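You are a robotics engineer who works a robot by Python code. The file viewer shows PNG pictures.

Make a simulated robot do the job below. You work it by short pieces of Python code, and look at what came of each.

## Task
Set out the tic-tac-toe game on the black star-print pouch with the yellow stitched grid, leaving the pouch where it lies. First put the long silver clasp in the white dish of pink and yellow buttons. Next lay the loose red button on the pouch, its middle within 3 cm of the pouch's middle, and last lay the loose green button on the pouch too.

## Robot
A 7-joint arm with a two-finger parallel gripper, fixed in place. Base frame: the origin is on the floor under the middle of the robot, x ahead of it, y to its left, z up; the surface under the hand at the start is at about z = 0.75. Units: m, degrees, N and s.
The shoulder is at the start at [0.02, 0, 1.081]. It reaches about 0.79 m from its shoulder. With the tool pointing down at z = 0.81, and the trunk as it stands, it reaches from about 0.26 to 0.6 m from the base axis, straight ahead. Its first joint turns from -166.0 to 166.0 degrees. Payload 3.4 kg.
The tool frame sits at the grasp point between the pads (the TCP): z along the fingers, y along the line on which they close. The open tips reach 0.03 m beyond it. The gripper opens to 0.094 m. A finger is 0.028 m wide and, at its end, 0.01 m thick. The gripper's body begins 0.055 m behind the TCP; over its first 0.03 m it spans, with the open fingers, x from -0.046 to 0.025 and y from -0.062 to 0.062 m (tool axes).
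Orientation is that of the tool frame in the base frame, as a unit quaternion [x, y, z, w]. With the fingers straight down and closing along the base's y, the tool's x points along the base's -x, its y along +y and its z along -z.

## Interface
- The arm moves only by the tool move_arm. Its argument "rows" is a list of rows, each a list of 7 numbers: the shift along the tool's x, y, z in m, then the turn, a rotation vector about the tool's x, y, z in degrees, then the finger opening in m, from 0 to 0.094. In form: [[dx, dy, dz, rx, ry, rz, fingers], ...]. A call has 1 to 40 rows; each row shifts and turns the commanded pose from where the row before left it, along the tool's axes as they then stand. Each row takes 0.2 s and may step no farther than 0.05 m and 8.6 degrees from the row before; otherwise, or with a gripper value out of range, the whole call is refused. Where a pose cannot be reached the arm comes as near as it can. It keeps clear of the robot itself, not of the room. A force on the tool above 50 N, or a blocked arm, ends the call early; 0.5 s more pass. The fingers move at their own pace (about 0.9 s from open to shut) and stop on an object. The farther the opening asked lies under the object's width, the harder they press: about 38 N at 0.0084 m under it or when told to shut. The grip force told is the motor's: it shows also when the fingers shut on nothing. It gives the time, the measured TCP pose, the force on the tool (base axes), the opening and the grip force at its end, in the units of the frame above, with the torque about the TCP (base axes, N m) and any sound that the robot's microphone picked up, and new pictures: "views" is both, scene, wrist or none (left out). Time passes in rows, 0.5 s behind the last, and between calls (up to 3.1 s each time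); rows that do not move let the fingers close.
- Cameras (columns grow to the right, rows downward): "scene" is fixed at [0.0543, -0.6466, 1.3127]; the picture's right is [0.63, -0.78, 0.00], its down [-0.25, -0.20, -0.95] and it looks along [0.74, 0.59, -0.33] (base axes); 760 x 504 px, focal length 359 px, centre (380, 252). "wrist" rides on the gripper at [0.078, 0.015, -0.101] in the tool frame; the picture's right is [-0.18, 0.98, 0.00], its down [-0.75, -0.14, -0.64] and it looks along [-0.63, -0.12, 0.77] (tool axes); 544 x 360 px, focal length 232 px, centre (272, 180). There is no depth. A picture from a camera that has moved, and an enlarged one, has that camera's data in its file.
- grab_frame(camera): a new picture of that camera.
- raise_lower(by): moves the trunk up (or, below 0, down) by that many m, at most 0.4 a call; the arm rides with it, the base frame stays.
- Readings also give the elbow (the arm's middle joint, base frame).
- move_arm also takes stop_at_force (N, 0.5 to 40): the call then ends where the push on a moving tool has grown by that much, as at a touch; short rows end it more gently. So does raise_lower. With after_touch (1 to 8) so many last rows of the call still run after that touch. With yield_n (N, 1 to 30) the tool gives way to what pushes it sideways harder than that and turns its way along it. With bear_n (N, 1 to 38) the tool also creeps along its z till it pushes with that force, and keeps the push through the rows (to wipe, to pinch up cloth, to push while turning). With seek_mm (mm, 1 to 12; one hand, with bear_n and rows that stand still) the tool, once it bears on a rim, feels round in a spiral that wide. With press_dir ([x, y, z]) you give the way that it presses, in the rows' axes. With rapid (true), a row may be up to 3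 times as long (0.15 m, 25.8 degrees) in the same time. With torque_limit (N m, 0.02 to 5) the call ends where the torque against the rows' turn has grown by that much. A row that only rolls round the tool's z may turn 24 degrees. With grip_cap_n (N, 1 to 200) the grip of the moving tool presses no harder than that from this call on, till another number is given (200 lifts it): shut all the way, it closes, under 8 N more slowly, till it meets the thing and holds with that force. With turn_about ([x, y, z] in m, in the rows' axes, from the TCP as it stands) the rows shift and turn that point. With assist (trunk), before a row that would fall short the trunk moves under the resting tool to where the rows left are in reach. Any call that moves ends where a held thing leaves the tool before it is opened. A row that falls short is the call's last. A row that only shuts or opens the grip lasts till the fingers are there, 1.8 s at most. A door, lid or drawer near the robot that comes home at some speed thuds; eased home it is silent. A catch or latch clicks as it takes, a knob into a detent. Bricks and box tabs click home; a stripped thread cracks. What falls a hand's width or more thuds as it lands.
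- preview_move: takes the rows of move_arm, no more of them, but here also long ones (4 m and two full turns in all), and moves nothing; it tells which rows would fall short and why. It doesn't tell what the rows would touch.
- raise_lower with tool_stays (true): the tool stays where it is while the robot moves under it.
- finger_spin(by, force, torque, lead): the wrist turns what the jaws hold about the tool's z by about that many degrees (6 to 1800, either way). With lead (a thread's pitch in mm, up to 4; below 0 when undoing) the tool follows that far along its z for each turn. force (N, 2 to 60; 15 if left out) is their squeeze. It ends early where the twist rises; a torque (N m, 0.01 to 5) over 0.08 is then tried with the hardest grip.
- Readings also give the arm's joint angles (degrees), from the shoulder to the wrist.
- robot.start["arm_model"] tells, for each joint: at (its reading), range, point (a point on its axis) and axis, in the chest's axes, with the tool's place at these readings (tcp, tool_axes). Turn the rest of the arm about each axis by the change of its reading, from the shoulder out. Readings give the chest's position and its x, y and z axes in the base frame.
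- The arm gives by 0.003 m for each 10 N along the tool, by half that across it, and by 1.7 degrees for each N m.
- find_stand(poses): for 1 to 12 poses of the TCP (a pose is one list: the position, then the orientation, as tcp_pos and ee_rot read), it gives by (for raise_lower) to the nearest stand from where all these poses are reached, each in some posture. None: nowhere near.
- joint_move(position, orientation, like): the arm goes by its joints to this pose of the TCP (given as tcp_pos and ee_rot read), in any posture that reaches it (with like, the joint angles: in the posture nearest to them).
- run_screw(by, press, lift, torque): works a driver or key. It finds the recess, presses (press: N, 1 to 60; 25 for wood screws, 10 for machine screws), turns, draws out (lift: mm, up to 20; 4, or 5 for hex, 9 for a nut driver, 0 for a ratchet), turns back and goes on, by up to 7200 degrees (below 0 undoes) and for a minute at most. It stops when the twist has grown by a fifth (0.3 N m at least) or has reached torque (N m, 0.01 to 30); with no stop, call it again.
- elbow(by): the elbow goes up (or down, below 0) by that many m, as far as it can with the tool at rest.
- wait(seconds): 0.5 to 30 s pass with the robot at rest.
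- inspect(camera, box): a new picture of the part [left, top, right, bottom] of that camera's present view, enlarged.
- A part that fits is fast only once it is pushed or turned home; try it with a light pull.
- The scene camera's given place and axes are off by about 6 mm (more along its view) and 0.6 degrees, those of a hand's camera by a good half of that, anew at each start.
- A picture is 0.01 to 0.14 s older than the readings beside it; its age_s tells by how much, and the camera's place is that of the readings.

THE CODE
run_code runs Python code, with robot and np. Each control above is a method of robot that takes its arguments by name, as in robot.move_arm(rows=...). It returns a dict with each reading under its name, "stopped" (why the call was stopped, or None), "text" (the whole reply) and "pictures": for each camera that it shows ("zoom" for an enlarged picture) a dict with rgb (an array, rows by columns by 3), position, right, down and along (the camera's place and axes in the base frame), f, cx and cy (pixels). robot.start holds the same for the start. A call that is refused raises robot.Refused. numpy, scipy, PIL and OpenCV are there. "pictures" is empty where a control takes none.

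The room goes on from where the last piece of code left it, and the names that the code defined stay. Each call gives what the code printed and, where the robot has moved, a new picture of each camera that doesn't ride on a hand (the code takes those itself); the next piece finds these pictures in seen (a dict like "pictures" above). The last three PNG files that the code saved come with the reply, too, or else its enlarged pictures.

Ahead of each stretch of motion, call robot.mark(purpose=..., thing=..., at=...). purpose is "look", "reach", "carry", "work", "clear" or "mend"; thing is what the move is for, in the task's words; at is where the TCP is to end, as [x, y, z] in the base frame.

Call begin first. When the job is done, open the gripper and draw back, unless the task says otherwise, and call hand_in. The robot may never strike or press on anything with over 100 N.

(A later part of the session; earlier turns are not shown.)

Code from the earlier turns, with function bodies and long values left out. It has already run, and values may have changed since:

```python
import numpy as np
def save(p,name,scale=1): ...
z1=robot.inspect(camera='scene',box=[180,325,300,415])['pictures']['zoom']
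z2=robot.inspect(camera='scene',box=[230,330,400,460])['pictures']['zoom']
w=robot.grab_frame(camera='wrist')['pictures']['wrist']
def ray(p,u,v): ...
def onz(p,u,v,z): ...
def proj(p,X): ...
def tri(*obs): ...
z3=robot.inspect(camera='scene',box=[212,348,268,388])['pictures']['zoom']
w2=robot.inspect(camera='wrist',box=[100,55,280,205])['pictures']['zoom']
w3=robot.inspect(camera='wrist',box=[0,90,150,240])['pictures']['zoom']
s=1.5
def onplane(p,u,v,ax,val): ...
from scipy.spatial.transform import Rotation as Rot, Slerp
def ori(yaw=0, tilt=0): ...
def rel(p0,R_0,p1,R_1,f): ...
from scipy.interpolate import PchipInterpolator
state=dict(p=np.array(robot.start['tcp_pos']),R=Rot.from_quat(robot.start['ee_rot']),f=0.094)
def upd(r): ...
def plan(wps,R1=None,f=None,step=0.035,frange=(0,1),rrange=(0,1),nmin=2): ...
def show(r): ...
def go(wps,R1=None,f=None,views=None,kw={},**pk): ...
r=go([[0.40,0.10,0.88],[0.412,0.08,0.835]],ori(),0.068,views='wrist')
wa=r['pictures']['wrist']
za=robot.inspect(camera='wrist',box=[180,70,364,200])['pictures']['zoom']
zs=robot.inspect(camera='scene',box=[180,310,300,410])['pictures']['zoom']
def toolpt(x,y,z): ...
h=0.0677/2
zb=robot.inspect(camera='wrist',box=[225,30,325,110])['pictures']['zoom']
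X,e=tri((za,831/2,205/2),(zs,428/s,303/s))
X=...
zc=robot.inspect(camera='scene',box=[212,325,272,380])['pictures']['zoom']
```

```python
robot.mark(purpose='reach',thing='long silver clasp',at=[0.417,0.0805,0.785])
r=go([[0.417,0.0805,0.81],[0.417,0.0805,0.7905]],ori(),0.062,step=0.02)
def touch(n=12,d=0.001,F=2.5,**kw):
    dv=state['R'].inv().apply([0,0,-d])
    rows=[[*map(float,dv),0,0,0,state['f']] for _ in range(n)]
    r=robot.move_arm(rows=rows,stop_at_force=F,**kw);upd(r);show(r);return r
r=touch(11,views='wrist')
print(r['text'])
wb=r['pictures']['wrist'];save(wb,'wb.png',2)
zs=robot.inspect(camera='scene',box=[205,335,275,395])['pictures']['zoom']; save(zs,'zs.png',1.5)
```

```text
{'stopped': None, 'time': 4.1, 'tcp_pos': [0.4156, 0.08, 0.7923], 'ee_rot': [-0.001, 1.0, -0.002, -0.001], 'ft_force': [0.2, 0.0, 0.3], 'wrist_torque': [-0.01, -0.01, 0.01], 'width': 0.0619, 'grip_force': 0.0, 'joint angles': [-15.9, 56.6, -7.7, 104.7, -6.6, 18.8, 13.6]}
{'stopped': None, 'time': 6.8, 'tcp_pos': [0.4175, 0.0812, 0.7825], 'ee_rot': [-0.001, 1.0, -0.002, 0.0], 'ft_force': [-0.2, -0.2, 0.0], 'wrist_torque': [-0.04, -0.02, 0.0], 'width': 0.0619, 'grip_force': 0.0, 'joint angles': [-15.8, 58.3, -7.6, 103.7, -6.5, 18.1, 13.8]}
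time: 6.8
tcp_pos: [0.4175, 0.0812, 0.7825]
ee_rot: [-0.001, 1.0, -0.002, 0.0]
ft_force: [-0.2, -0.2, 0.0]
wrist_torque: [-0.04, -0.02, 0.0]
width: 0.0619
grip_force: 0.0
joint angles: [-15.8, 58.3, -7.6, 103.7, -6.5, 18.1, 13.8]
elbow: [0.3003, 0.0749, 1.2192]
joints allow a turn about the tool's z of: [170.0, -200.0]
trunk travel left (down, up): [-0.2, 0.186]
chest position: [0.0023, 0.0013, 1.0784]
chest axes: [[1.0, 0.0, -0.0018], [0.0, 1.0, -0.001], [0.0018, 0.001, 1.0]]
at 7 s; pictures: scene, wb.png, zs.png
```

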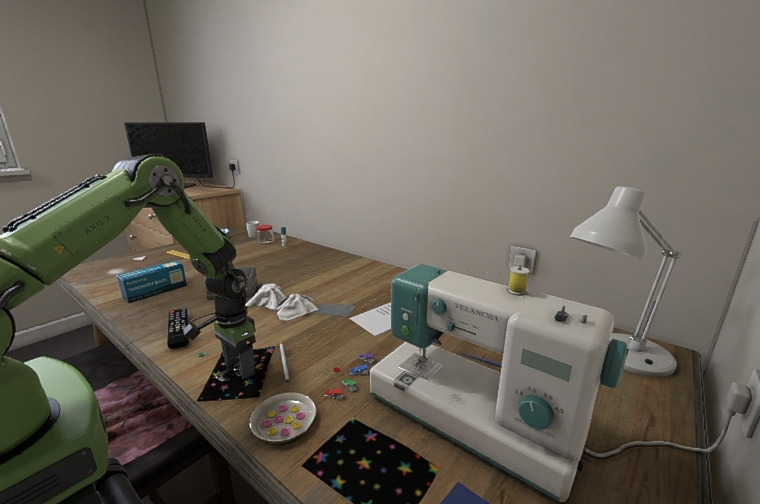

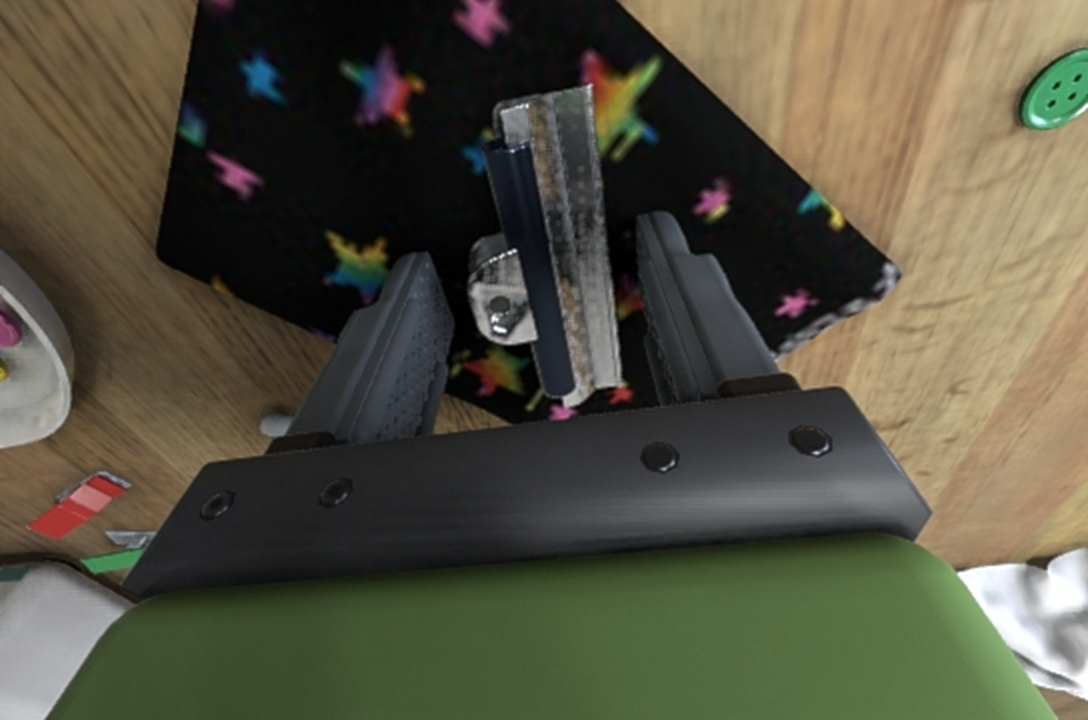

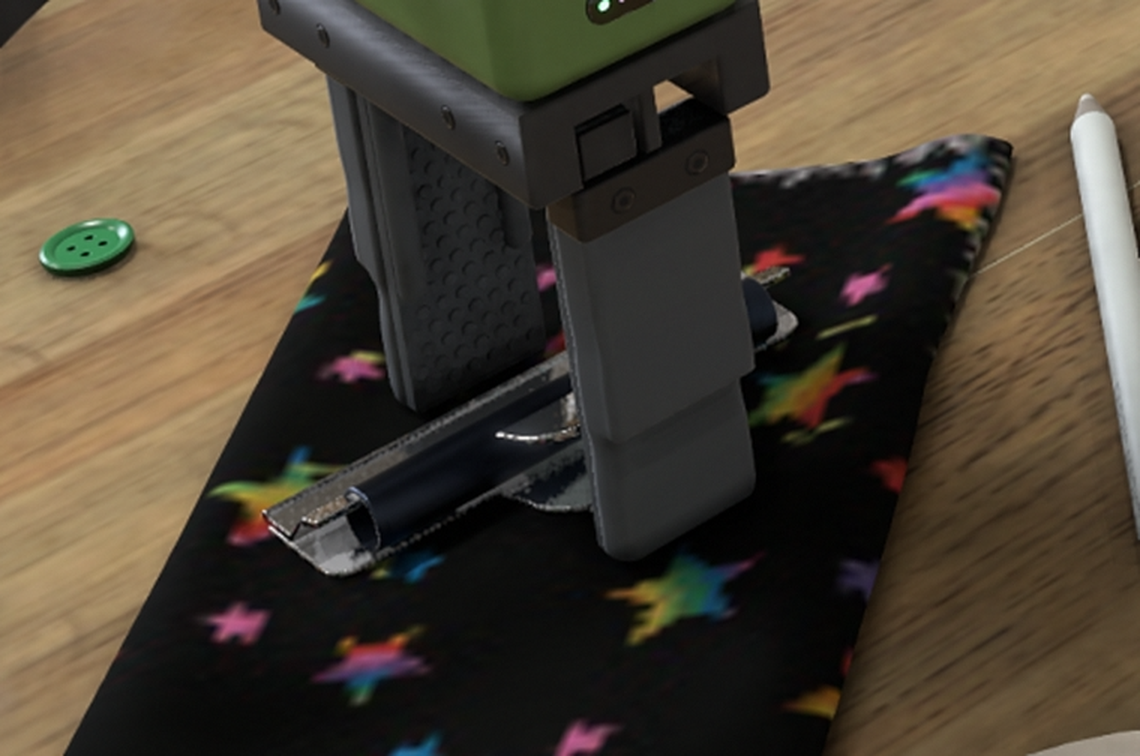

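```python
r=touch(8,d=0.0008,F=2.0,views='wrist')
print(r['text'])
wb2=r['pictures']['wrist'];save(wb2,'wb.png',2)
zs=robot.inspect(camera='scene',box=[205,335,275,395])['pictures']['zoom']; save(zs,'zs.png',1.5)
```

```text
{'stopped': "stopped in row 3: the force on the tool changed by as much as was asked; the commanded pose now lies on the row's line, as far along as the tool got", 'time': 7.8, 'tcp_pos': [0.4174, 0.0815, 0.7822], 'ee_rot': [-0.001, 1.0, -0.002, 0.0], 'ft_force': [0.1, -1.1, 0.5], 'wrist_torque': [0.0, -0.02, 0.0], 'width': 0.062, 'grip_force': 0.1, 'joint angles': [-15.8, 58.4, -7.5, 103.6, -6.5, 18.1, 13.8]}
time: 7.8
tcp_pos: [0.4174, 0.0815, 0.7822]
ee_rot: [-0.001, 1.0, -0.002, 0.0]
ft_force: [0.1, -1.1, 0.5]
wrist_torque: [0.0, -0.02, 0.0]
width: 0.062
grip_force: 0.1
joint angles: [-15.8, 58.4, -7.5, 103.6, -6.5, 18.1, 13.8]
elbow: [0.3003, 0.0749, 1.2192]
joints allow a turn about the tool's z of: [170.0, -200.0]
trunk travel left (down, up): [-0.2, 0.186]
chest position: [0.0022, 0.0013, 1.0784]
chest axes: [[1.0, 0.0, -0.0017], [0.0, 1.0, -0.001], [0.0017, 0.001, 1.0]]
stopped in row 3: the force on the tool changed by as much as was asked; the commanded pose now lies on the row's line, as far along as the tool got
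at 8 s; pictures: scene, wb.png, zs.png
```

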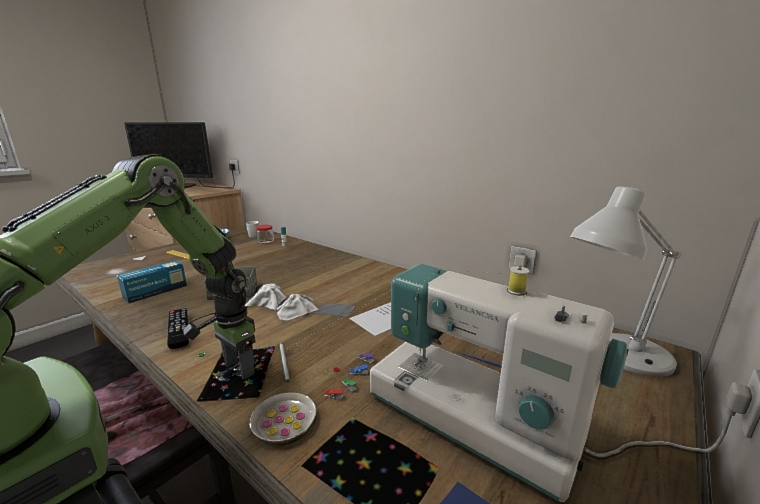

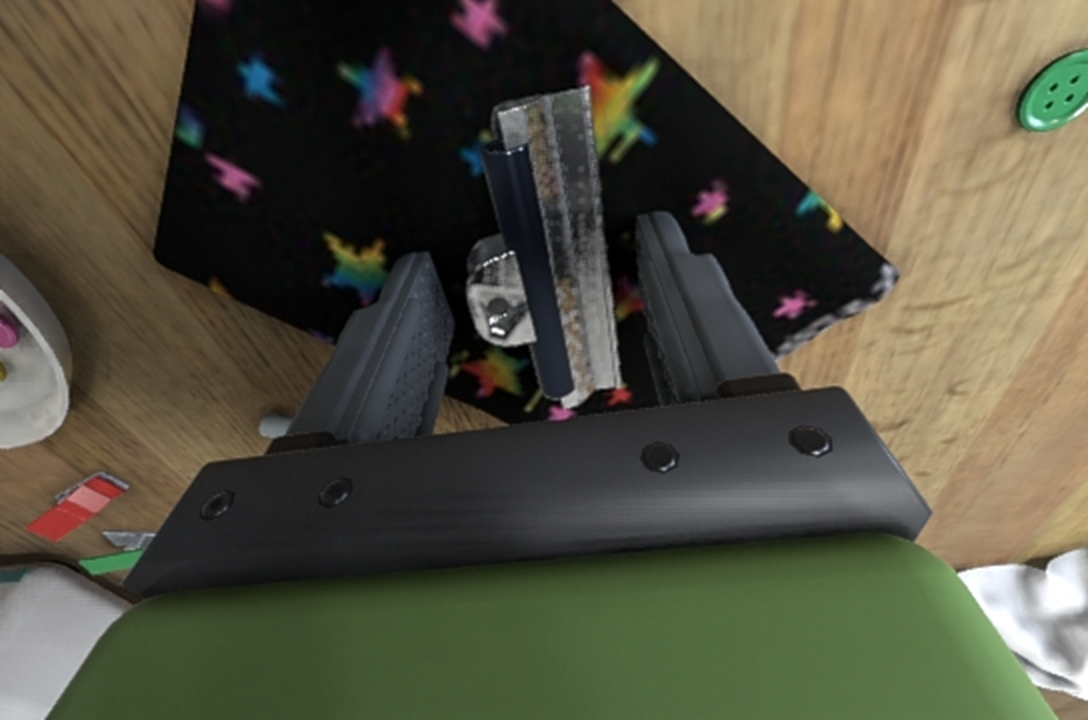

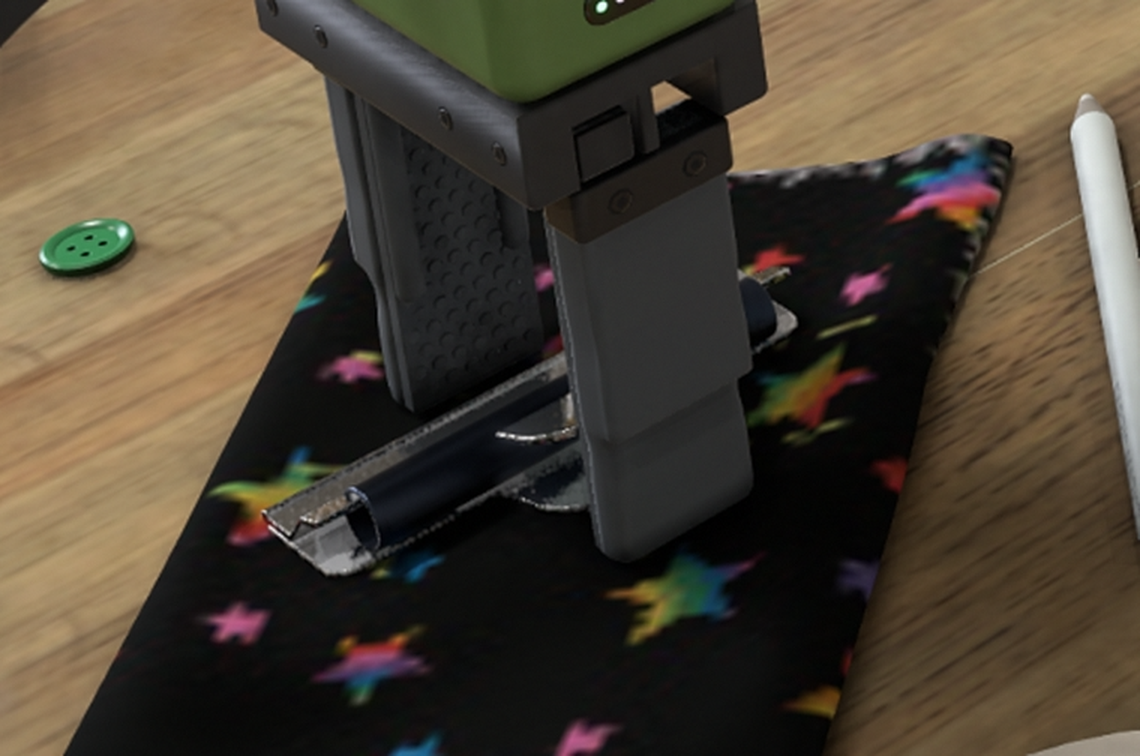

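```python
robot.mark(purpose='reach',thing='long silver clasp',at=[0.4174,0.081,0.7827])
r=robot.move_arm(rows=[[0,-0.0005,-0.0005,0,0,0,0.062],[0,0,0,0,0,0,0.0],[0,0,0,0,0,0,0.0]],grip_cap_n=12,views='wrist');upd(r);state['f']=0.0;show(r)
wc=r['pictures']['wrist'];save(wc,'wc.png',2)
zs=robot.inspect(camera='scene',box=[205,335,275,395])['pictures']['zoom']; save(zs,'zs.png',1.5)
```

```text
{'stopped': None, 'time': 9.9, 'tcp_pos': [0.4183, 0.08, 0.783], 'ee_rot': [-0.001, 1.0, -0.002, -0.001], 'ft_force': [-0.4, -0.4, 0.9], 'wrist_torque': [0.01, 0.02, -0.01], 'width': 0.0435, 'grip_force': 9.3, 'joint angles': [-15.6, 58.3, -7.6, 103.7, -6.6, 18.2, 13.6]}
at 10 s; pictures: scene, wc.png, zs.png
```

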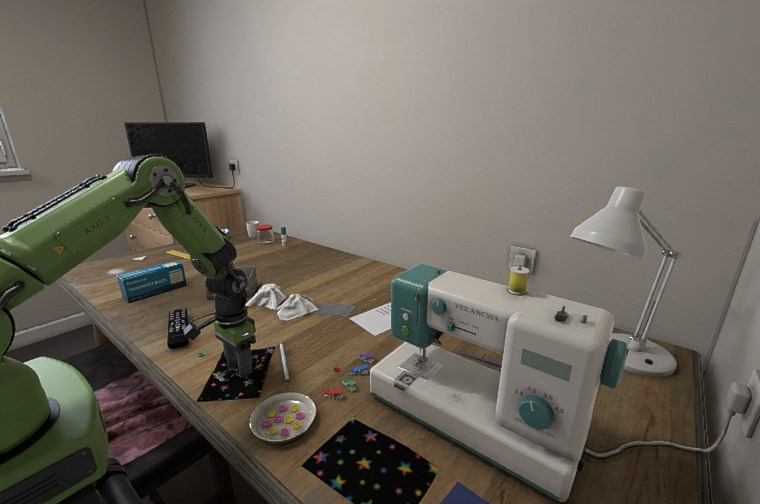

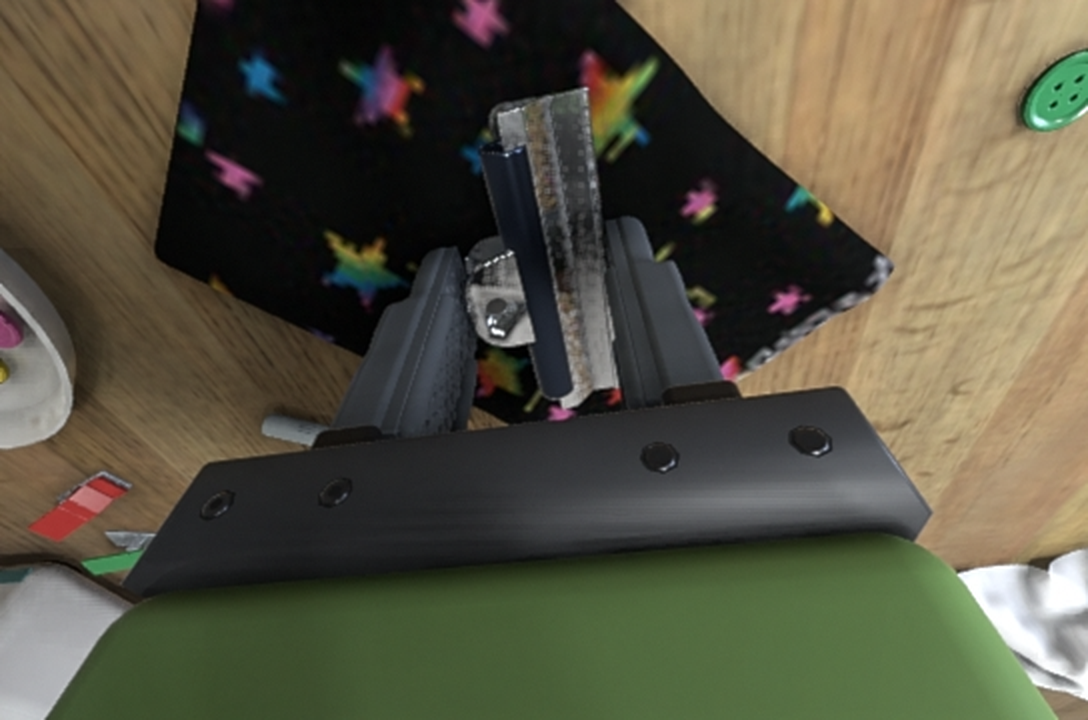

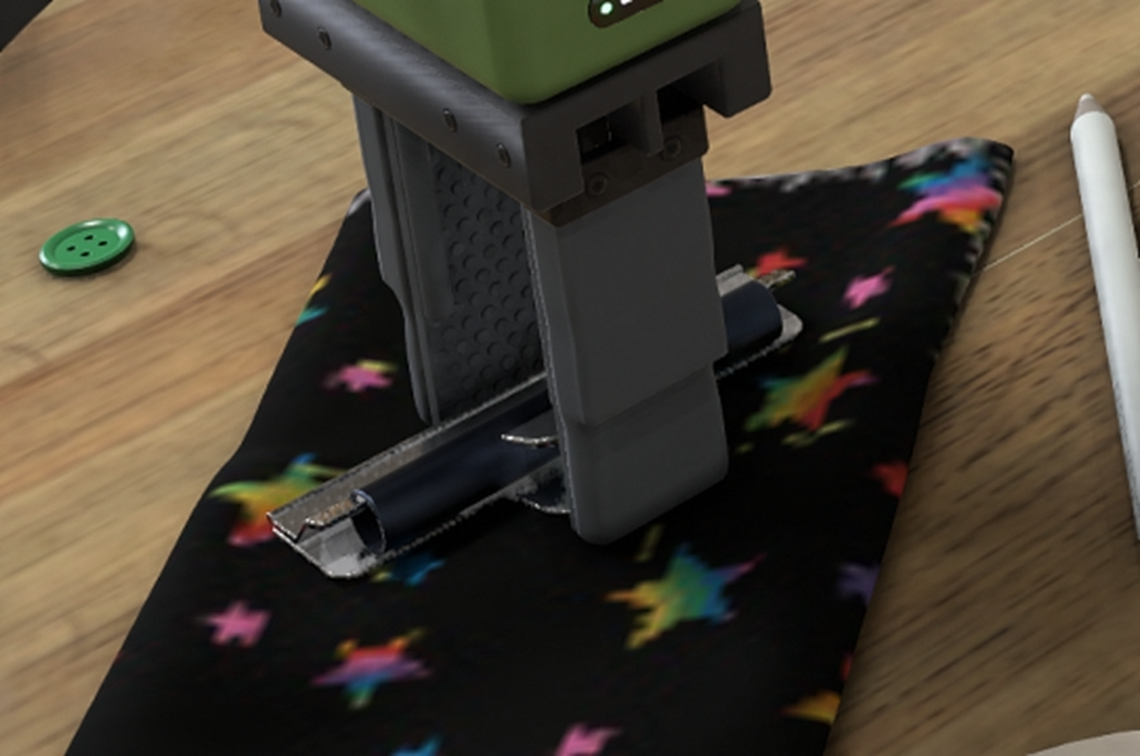

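```python
robot.mark(purpose='carry',thing='long silver clasp',at=[0.418,0.08,0.812])
r=go([[0.418,0.08,0.812]],step=0.01,views='wrist')
wd=r['pictures']['wrist'];save(wd,'wd.png',2)
zs=robot.inspect(camera='scene',box=[185,325,295,410])['pictures']['zoom']; save(zs,'zs.png',1.5)
```

```text
{'stopped': None, 'time': 11.1, 'tcp_pos': [0.417, 0.0803, 0.8118], 'ee_rot': [-0.001, 1.0, -0.002, -0.001], 'ft_force': [0.5, 0.5, 0.6], 'wrist_torque': [0.0, -0.01, 0.01], 'width': 0.0435, 'grip_force': 9.9, 'joint angles': [-15.9, 53.7, -7.7, 105.4, -6.5, 21.1, 13.6]}
at 11 s; pictures: scene, wd.png, zs.png
```

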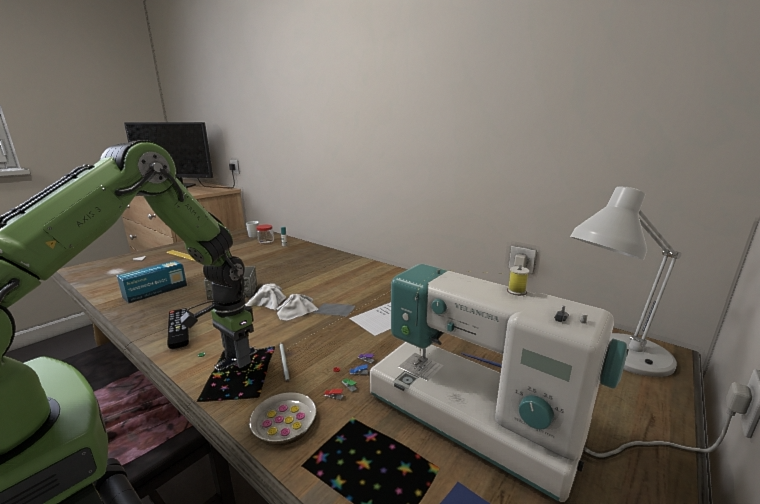

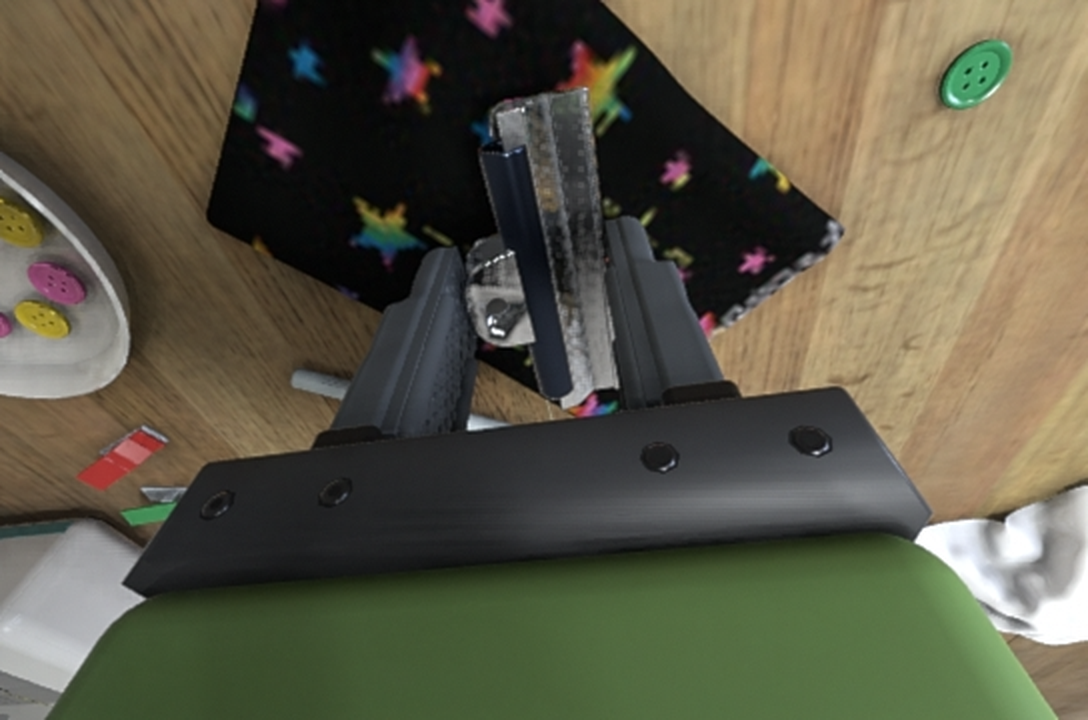

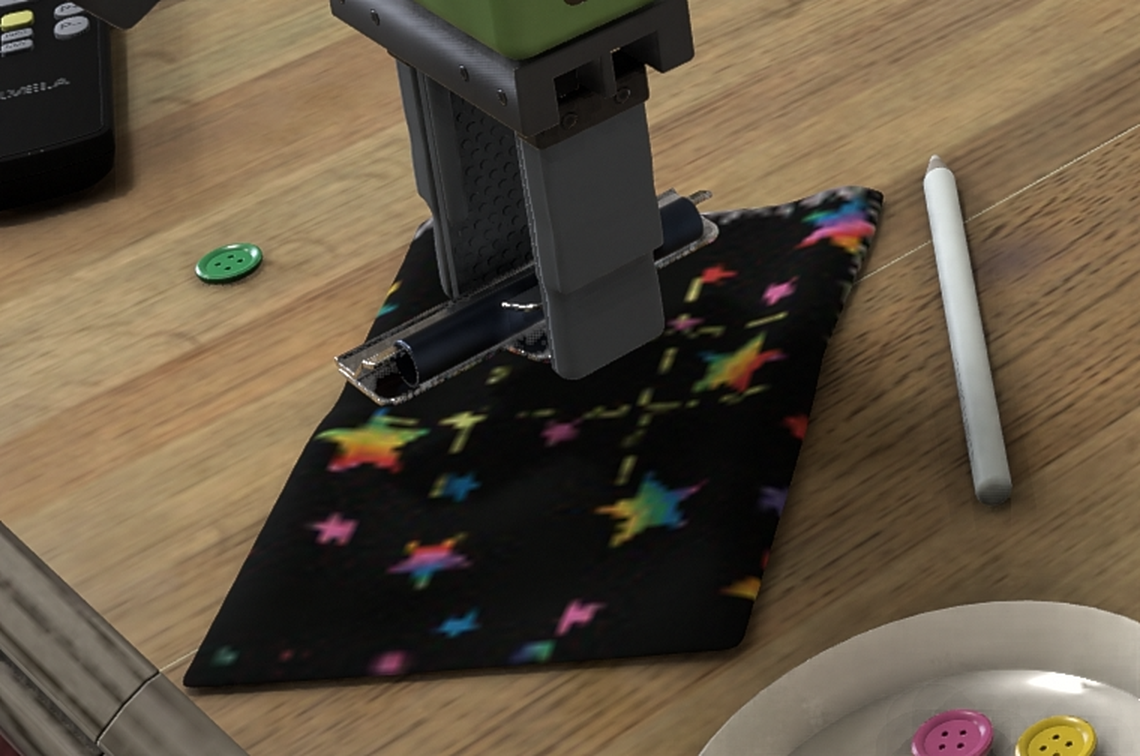

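```python
robot.mark(purpose='carry',thing='long silver clasp',at=[0.385,-0.138,0.787])
r=go([[0.412,0.04,0.828],[0.39,-0.10,0.828],[0.385,-0.138,0.812]],ori(),step=0.03,views='wrist')
we=r['pictures']['wrist'];save(we,'we.png',2)
zs=robot.inspect(camera='scene',box=[230,360,340,450])['pictures']['zoom']; save(zs,'zs.png',1.5)
zp=robot.inspect(camera='scene',box=[180,325,300,415])['pictures']['zoom']; save(zp,'zp.png',1.5)
```

```text
{'stopped': None, 'time': 13.5, 'tcp_pos': [0.3839, -0.1384, 0.8111], 'ee_rot': [0.002, 1.0, 0.0, -0.001], 'ft_force': [0.1, 0.4, -0.2], 'wrist_torque': [-0.01, -0.01, 0.04], 'width': 0.0435, 'grip_force': 9.4, 'joint angles': [9.8, 54.0, -19.1, 109.2, -16.1, 17.8, -16.0]}
at 14 s; pictures: scene, we.png, zs.png, zp.png
```

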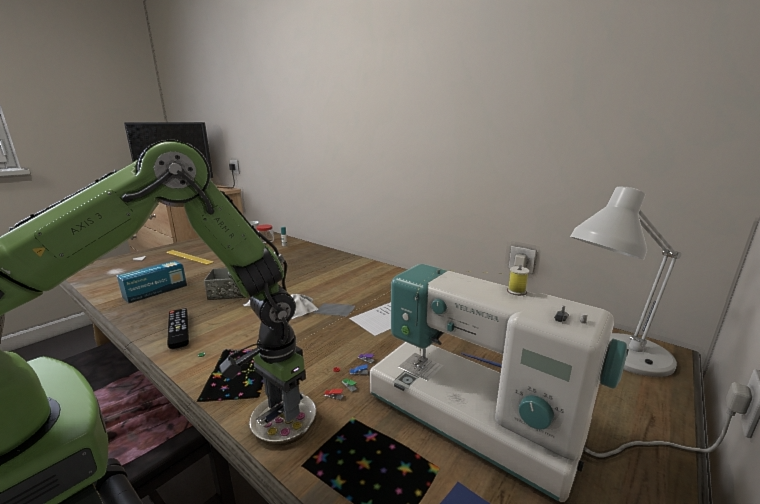

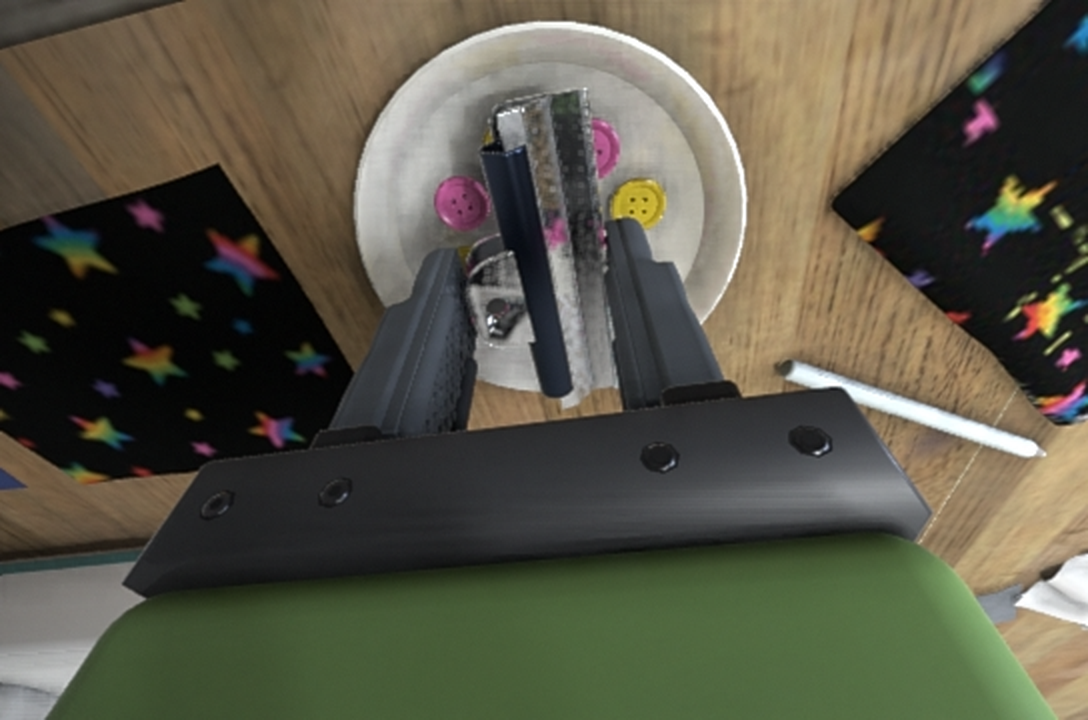

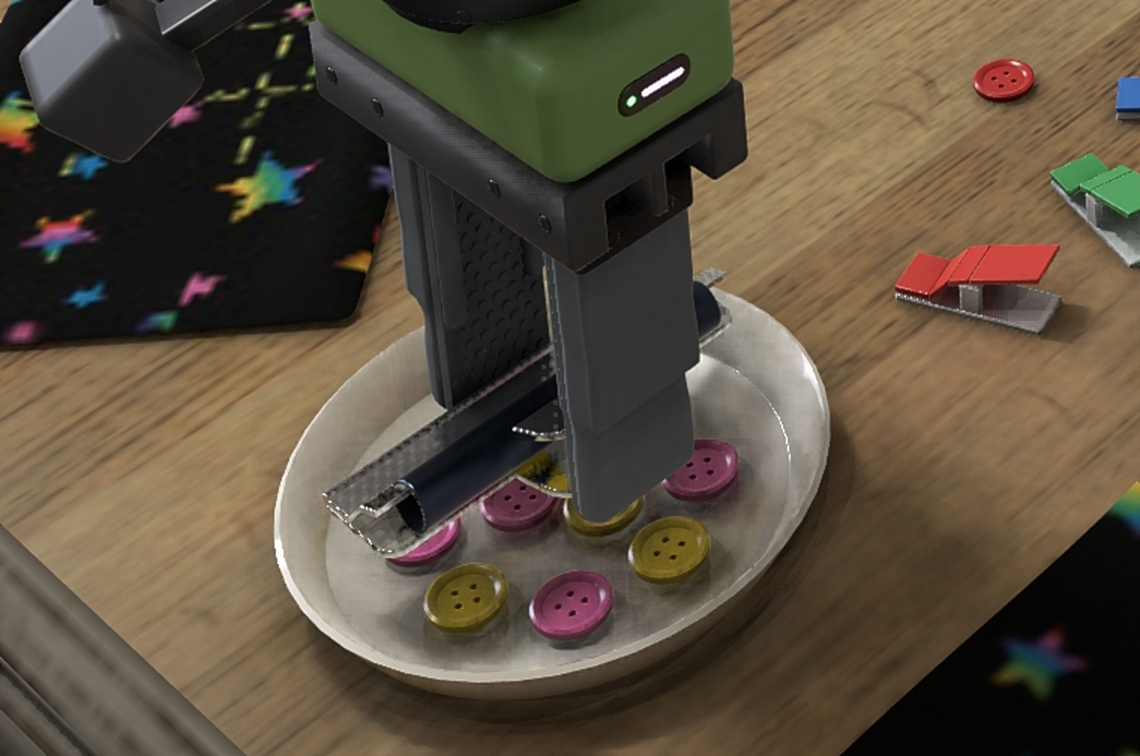

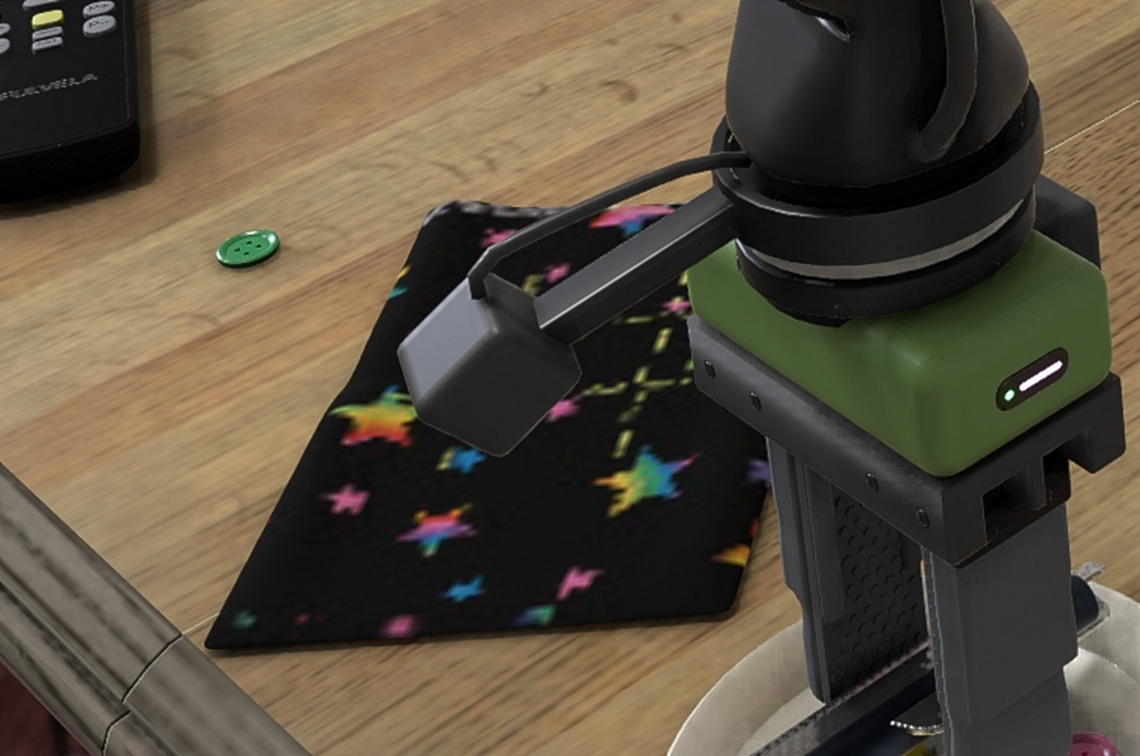

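```python
def fitc(P):
    P=np.array(P)[:,:2];A=np.c_[2*P,np.ones(len(P))];b=(P**2).sum(1);c=np.linalg.lstsq(A,b,rcond=None)[0];r=np.sqrt(c[2]+c[0]**2+c[1]**2)
    return c[:2],round(r,4),round(float(np.std(np.linalg.norm(P-c[:2],axis=1))),4)
rim=[(550,21),(420,68),(356,200),(383,303),(746,205),(700,90),(706,320),(530,390)]
for z in (0.764,0.768,0.772): print(z,fitc([onz(we,u/2,v/2,z) for u,v in rim]))
fl=[(550,61),(450,98),(398,210),(704,210),(660,108)]
print('floor',fitc([onz(we,u/2,v/2,0.753) for u,v in fl]))
print('ybtn',tri((z2,212,325),(we,638/2,204/2)),tri((w3,225/s,181/s),(we,638/2,204/2)))
print('pbtn',tri((z2,264,395),(we,461/2,203/2)),tri((w3,86/s,178/s),(we,461/2,203/2)))
zt=state['p'][2]-0.028
print('clasp',[onz(we,u/2,v/2,zt) for u,v in [(586,88),(618,386),(492,108)]])
```

```text
0.764 (array([ 0.3805, -0.1363]), np.float64(0.0657), 0.0004)
0.768 (array([ 0.3785, -0.136 ]), np.float64(0.0639), 0.0004)
0.772 (array([ 0.3765, -0.1357]), np.float64(0.0622), 0.0004)
floor (array([ 0.3796, -0.1361]), np.float64(0.0546), 0.0003)
ybtn (array([ 0.3724, -0.1046,  0.7579]), [0.0015, 0.0015]) (array([ 0.3721, -0.104 ,  0.7545]), [0.0001, 0.0001])
pbtn (array([ 0.3611, -0.1635,  0.7572]), [0.0016, 0.0016]) (array([ 0.3606, -0.1642,  0.7528]), [0.0003, 0.0003])
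clasp [array([ 0.3291, -0.1183,  0.7831]), array([ 0.4292, -0.1194,  0.7831]), array([ 0.329 , -0.1418,  0.7831])]
at 14 s; pictures: none, as the robot has not moved
```

```python
robot.mark(purpose='carry',thing='long silver clasp',at=[0.3845,-0.141,0.786])
r=go([[0.3845,-0.141,0.792]],ori(),step=0.012)
r=touch(14,d=0.0009,F=2.0,views='wrist')
wf=r['pictures']['wrist'];save(wf,'wf.png',2)
zs=robot.inspect(camera='scene',box=[230,370,340,450])['pictures']['zoom']; save(zs,'zs.png',1.5)
```

```text
{'stopped': None, 'time': 14.5, 'tcp_pos': [0.3852, -0.1429, 0.7912], 'ee_rot': [-0.003, 1.0, 0.002, 0.001], 'ft_force': [0.1, -0.7, -0.2], 'wrist_torque': [0.01, 0.0, 0.03], 'width': 0.0435, 'grip_force': 9.6, 'joint angles': [10.9, 57.1, -18.7, 107.9, -16.5, 15.6, -16.9]}
{'stopped': "stopped in row 7: the force on the tool changed by as much as was asked; the commanded pose now lies on the row's line, as far along as the tool got", 'time': 16.3, 'tcp_pos': [0.3849, -0.1414, 0.7885], 'ee_rot': [-0.003, 1.0, 0.002, 0.001], 'ft_force': [0.4, -0.3, 0.2], 'wrist_torque': [0.01, 0.01, 0.01], 'width': 0.0435, 'grip_force': 9.5, 'joint angles': [10.9, 57.7, -18.5, 107.6, -16.5, 15.3, -16.7]}
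at 16 s; pictures: scene, wf.png, zs.png
```

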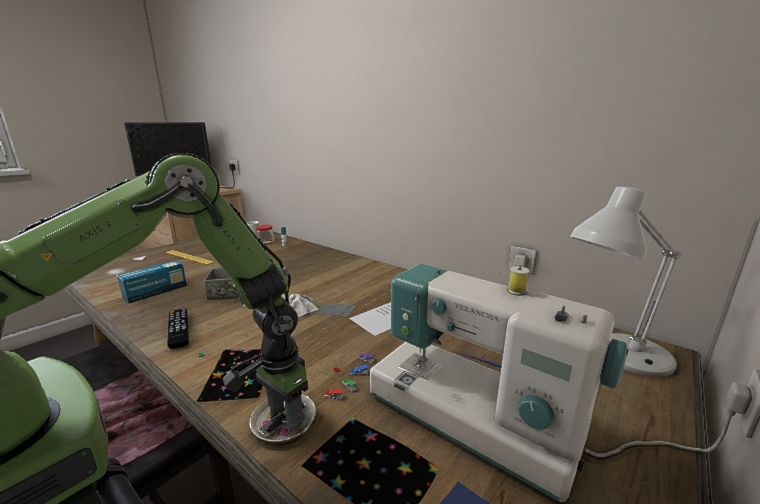

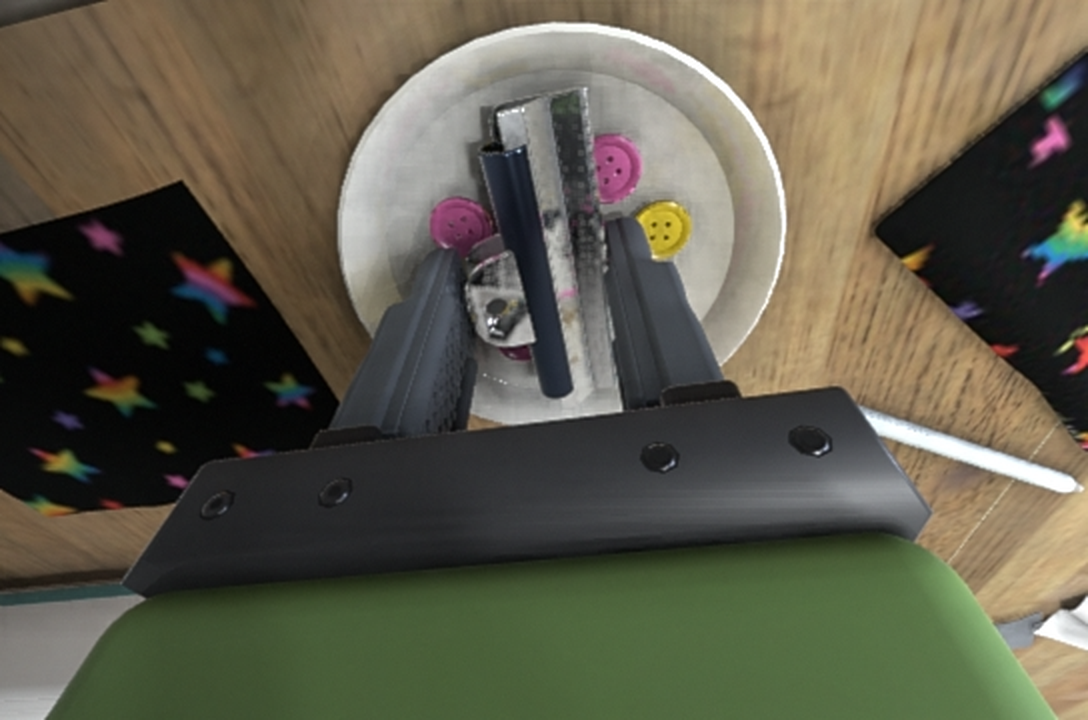

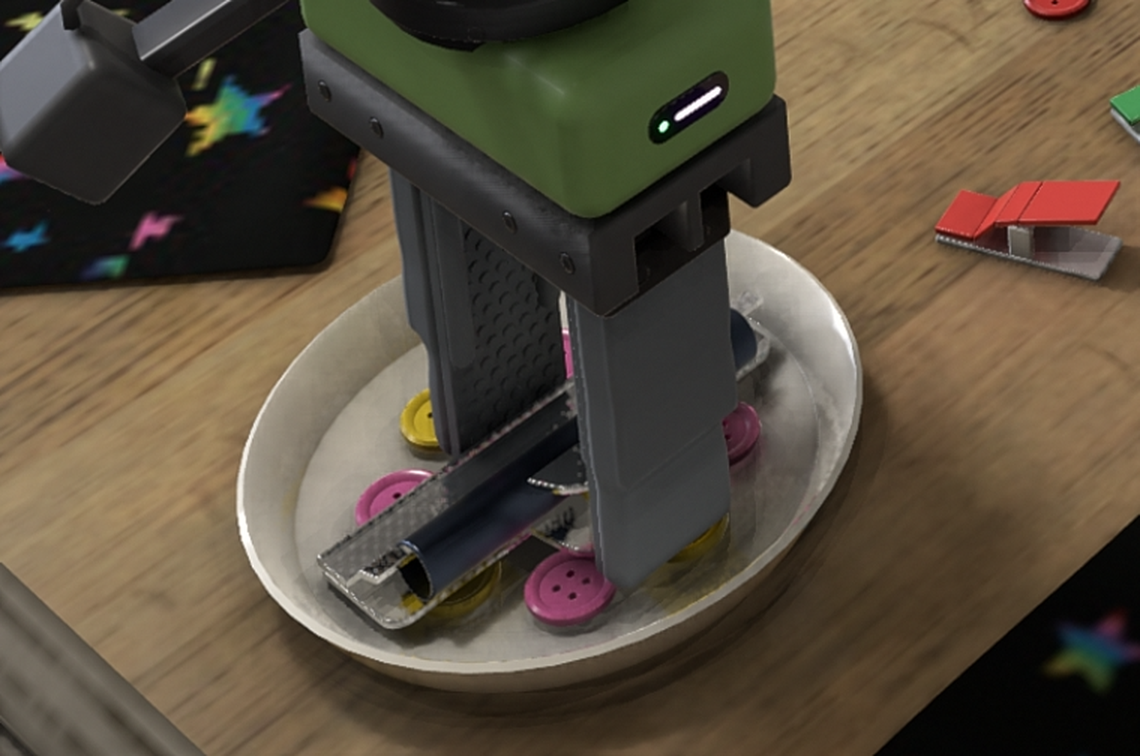

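```python
robot.mark(purpose='clear',thing='long silver clasp',at=[0.385,-0.141,0.82])
r=robot.move_arm(rows=[[0,0,-0.0005,0,0,0,0.056],[0,0,0,0,0,0,0.056],[0,0,0,0,0,0,0.056]]);upd(r);state['f']=0.056;show(r)
if r['width']>0.052:
    robot.mark(purpose='reach',thing='loose red button',at=[0.568,-0.1,0.781])
    r=go([[0.385,-0.141,0.812],[0.405,-0.137,0.836],[0.53,-0.106,0.836],[0.567,-0.100,0.812]],ori(),0.032,frange=(0.3,0.8),step=0.028,views='wrist')
    wg=r['pictures']['wrist'];save(wg,'wg.png',2)
    zs=robot.inspect(camera='scene',box=[230,370,340,450])['pictures']['zoom']; save(zs,'zs.png',1.5)
    zr=robot.inspect(camera='scene',box=[300,335,390,405])['pictures']['zoom']; save(zr,'zr.png',1.5)
```

```text
{'stopped': None, 'time': 17.5, 'tcp_pos': [0.386, -0.1413, 0.7886], 'ee_rot': [-0.003, 1.0, 0.002, 0.0], 'ft_force': [0.1, -0.1, 0.9], 'wrist_torque': [0.02, 0.03, -0.04], 'width': 0.0567, 'grip_force': 0.0, 'joint angles': [10.8, 57.6, -18.5, 107.6, -16.4, 15.5, -16.7]}
{'stopped': None, 'time': 20.3, 'tcp_pos': [0.567, -0.1013, 0.8125], 'ee_rot': [0.002, 1.0, 0.0, 0.003], 'ft_force': [0.4, 0.1, 0.0], 'wrist_torque': [0.04, -0.02, -0.02], 'width': 0.0318, 'grip_force': 0.1, 'joint angles': [9.7, 75.2, -7.3, 47.8, -12.8, 56.0, -0.6]}
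at 20 s; pictures: scene, wg.png, zs.png, zr.png
```

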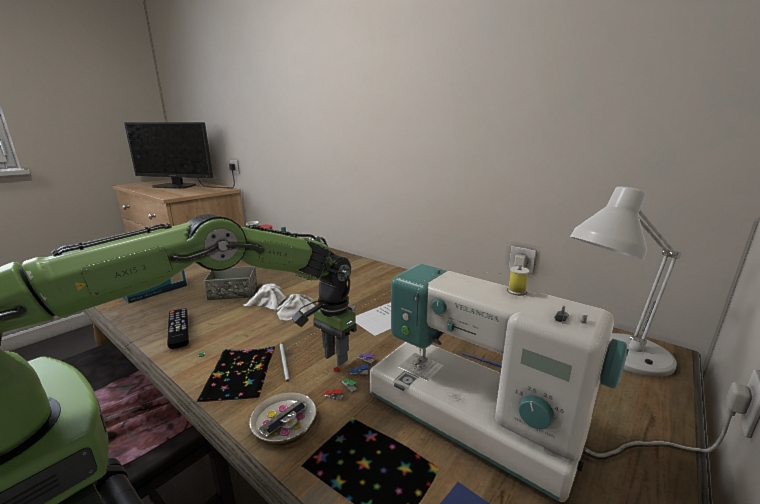

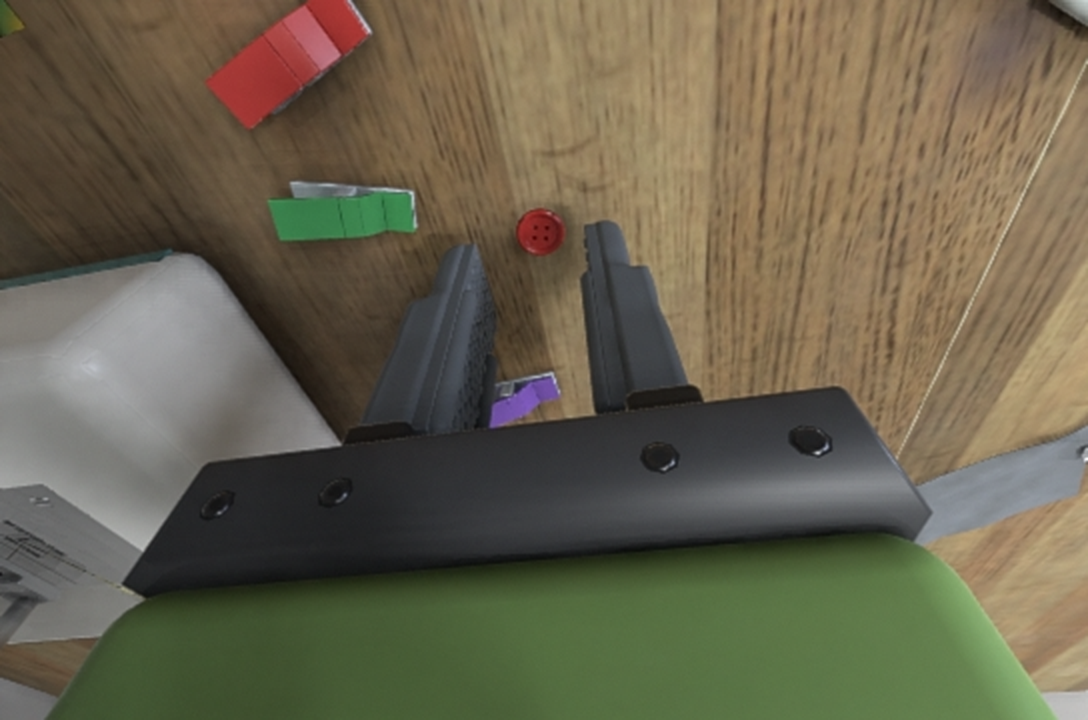

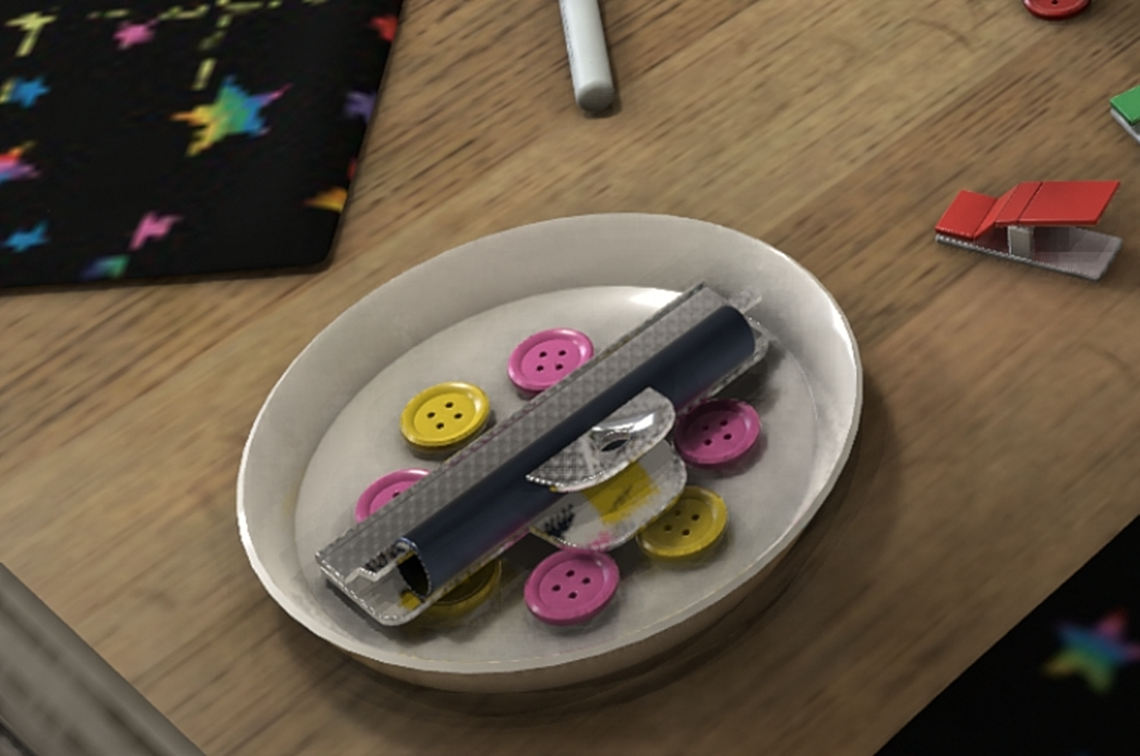

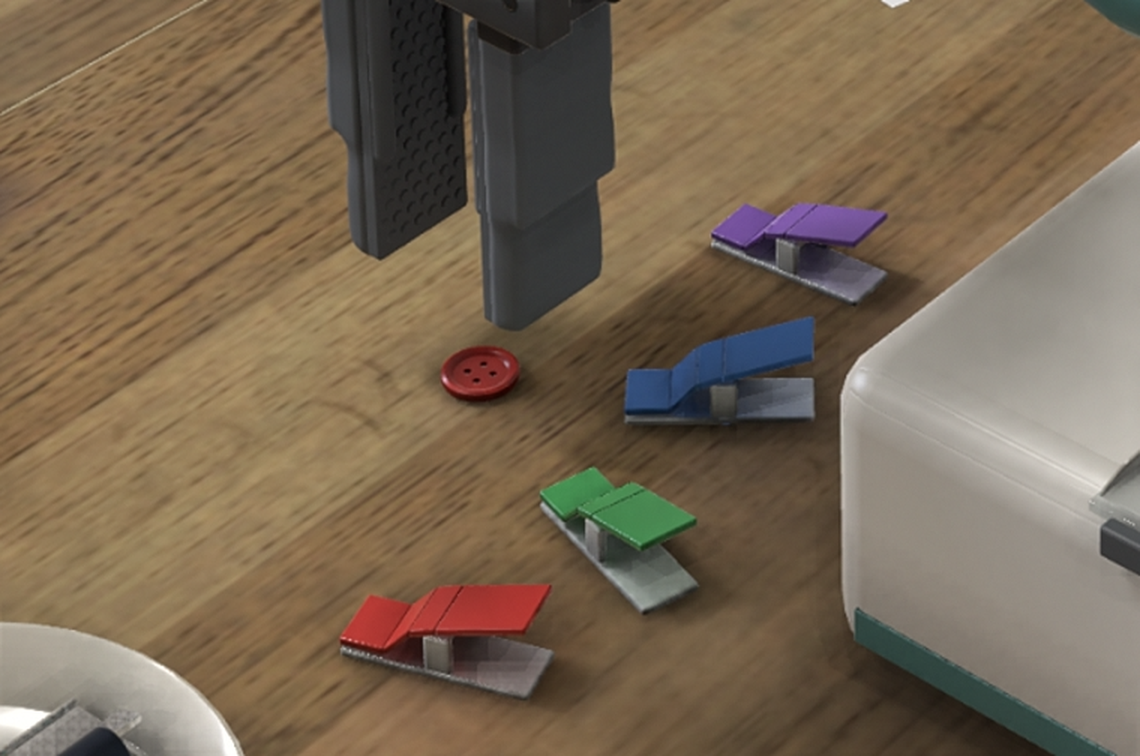

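```python
zg=robot.inspect(camera='wrist',box=[225,90,315,150])['pictures']['zoom']; save(zg,'zg.png',2)
print('red',tri((zr,480/s,371/s),(wg,540.5/2,232/2)))
for z in (0.751,0.753): 
    X=onz(wg,540.5/2,232/2,z);print(z,X,state['R'].inv().apply(X-state['p']),np.linalg.norm(onz(wg,517/2,232/2,z)-onz(wg,565/2,232/2,z)))
print('tips',[state['R'].inv().apply(onz(wg,u/2,v/2,state['p'][2]-0.03)-state['p']) for u,v in [(475,245),(585,226)]])
print('blue',onz(zr,626/s,421/s,0.751),onz(zr,628/s,370/s,0.756),'green',onz(wg,416/2,231/2,0.752))
zp=robot.inspect(camera='scene',box=[180,325,300,415])['pictures']['zoom']; save(zp,'zp.png',1.5)
print(robot.preview_move(rows=[[0,0,0.036,0,0,0,0.03]])['text'])
```

```text
red (array([ 0.5613, -0.1024,  0.7547]), [0.0009, 0.0009])
0.751 [ 0.5621 -0.1024  0.751 ] [ 0.0053 -0.0011  0.0615] 0.017715246106120346
0.753 [ 0.5612 -0.1022  0.753 ] [ 0.0062 -0.001   0.0595] 0.01749545397080867
tips [array([ 0.019 , -0.0185,  0.0299]), array([0.0188, 0.015 , 0.0299])]
blue [ 0.5737 -0.1368  0.751 ] [ 0.5824 -0.1295  0.756 ] green [ 0.5526 -0.147   0.752 ]
every row is in reach
at 20 s; pictures: scene, zg.png, zp.png
```

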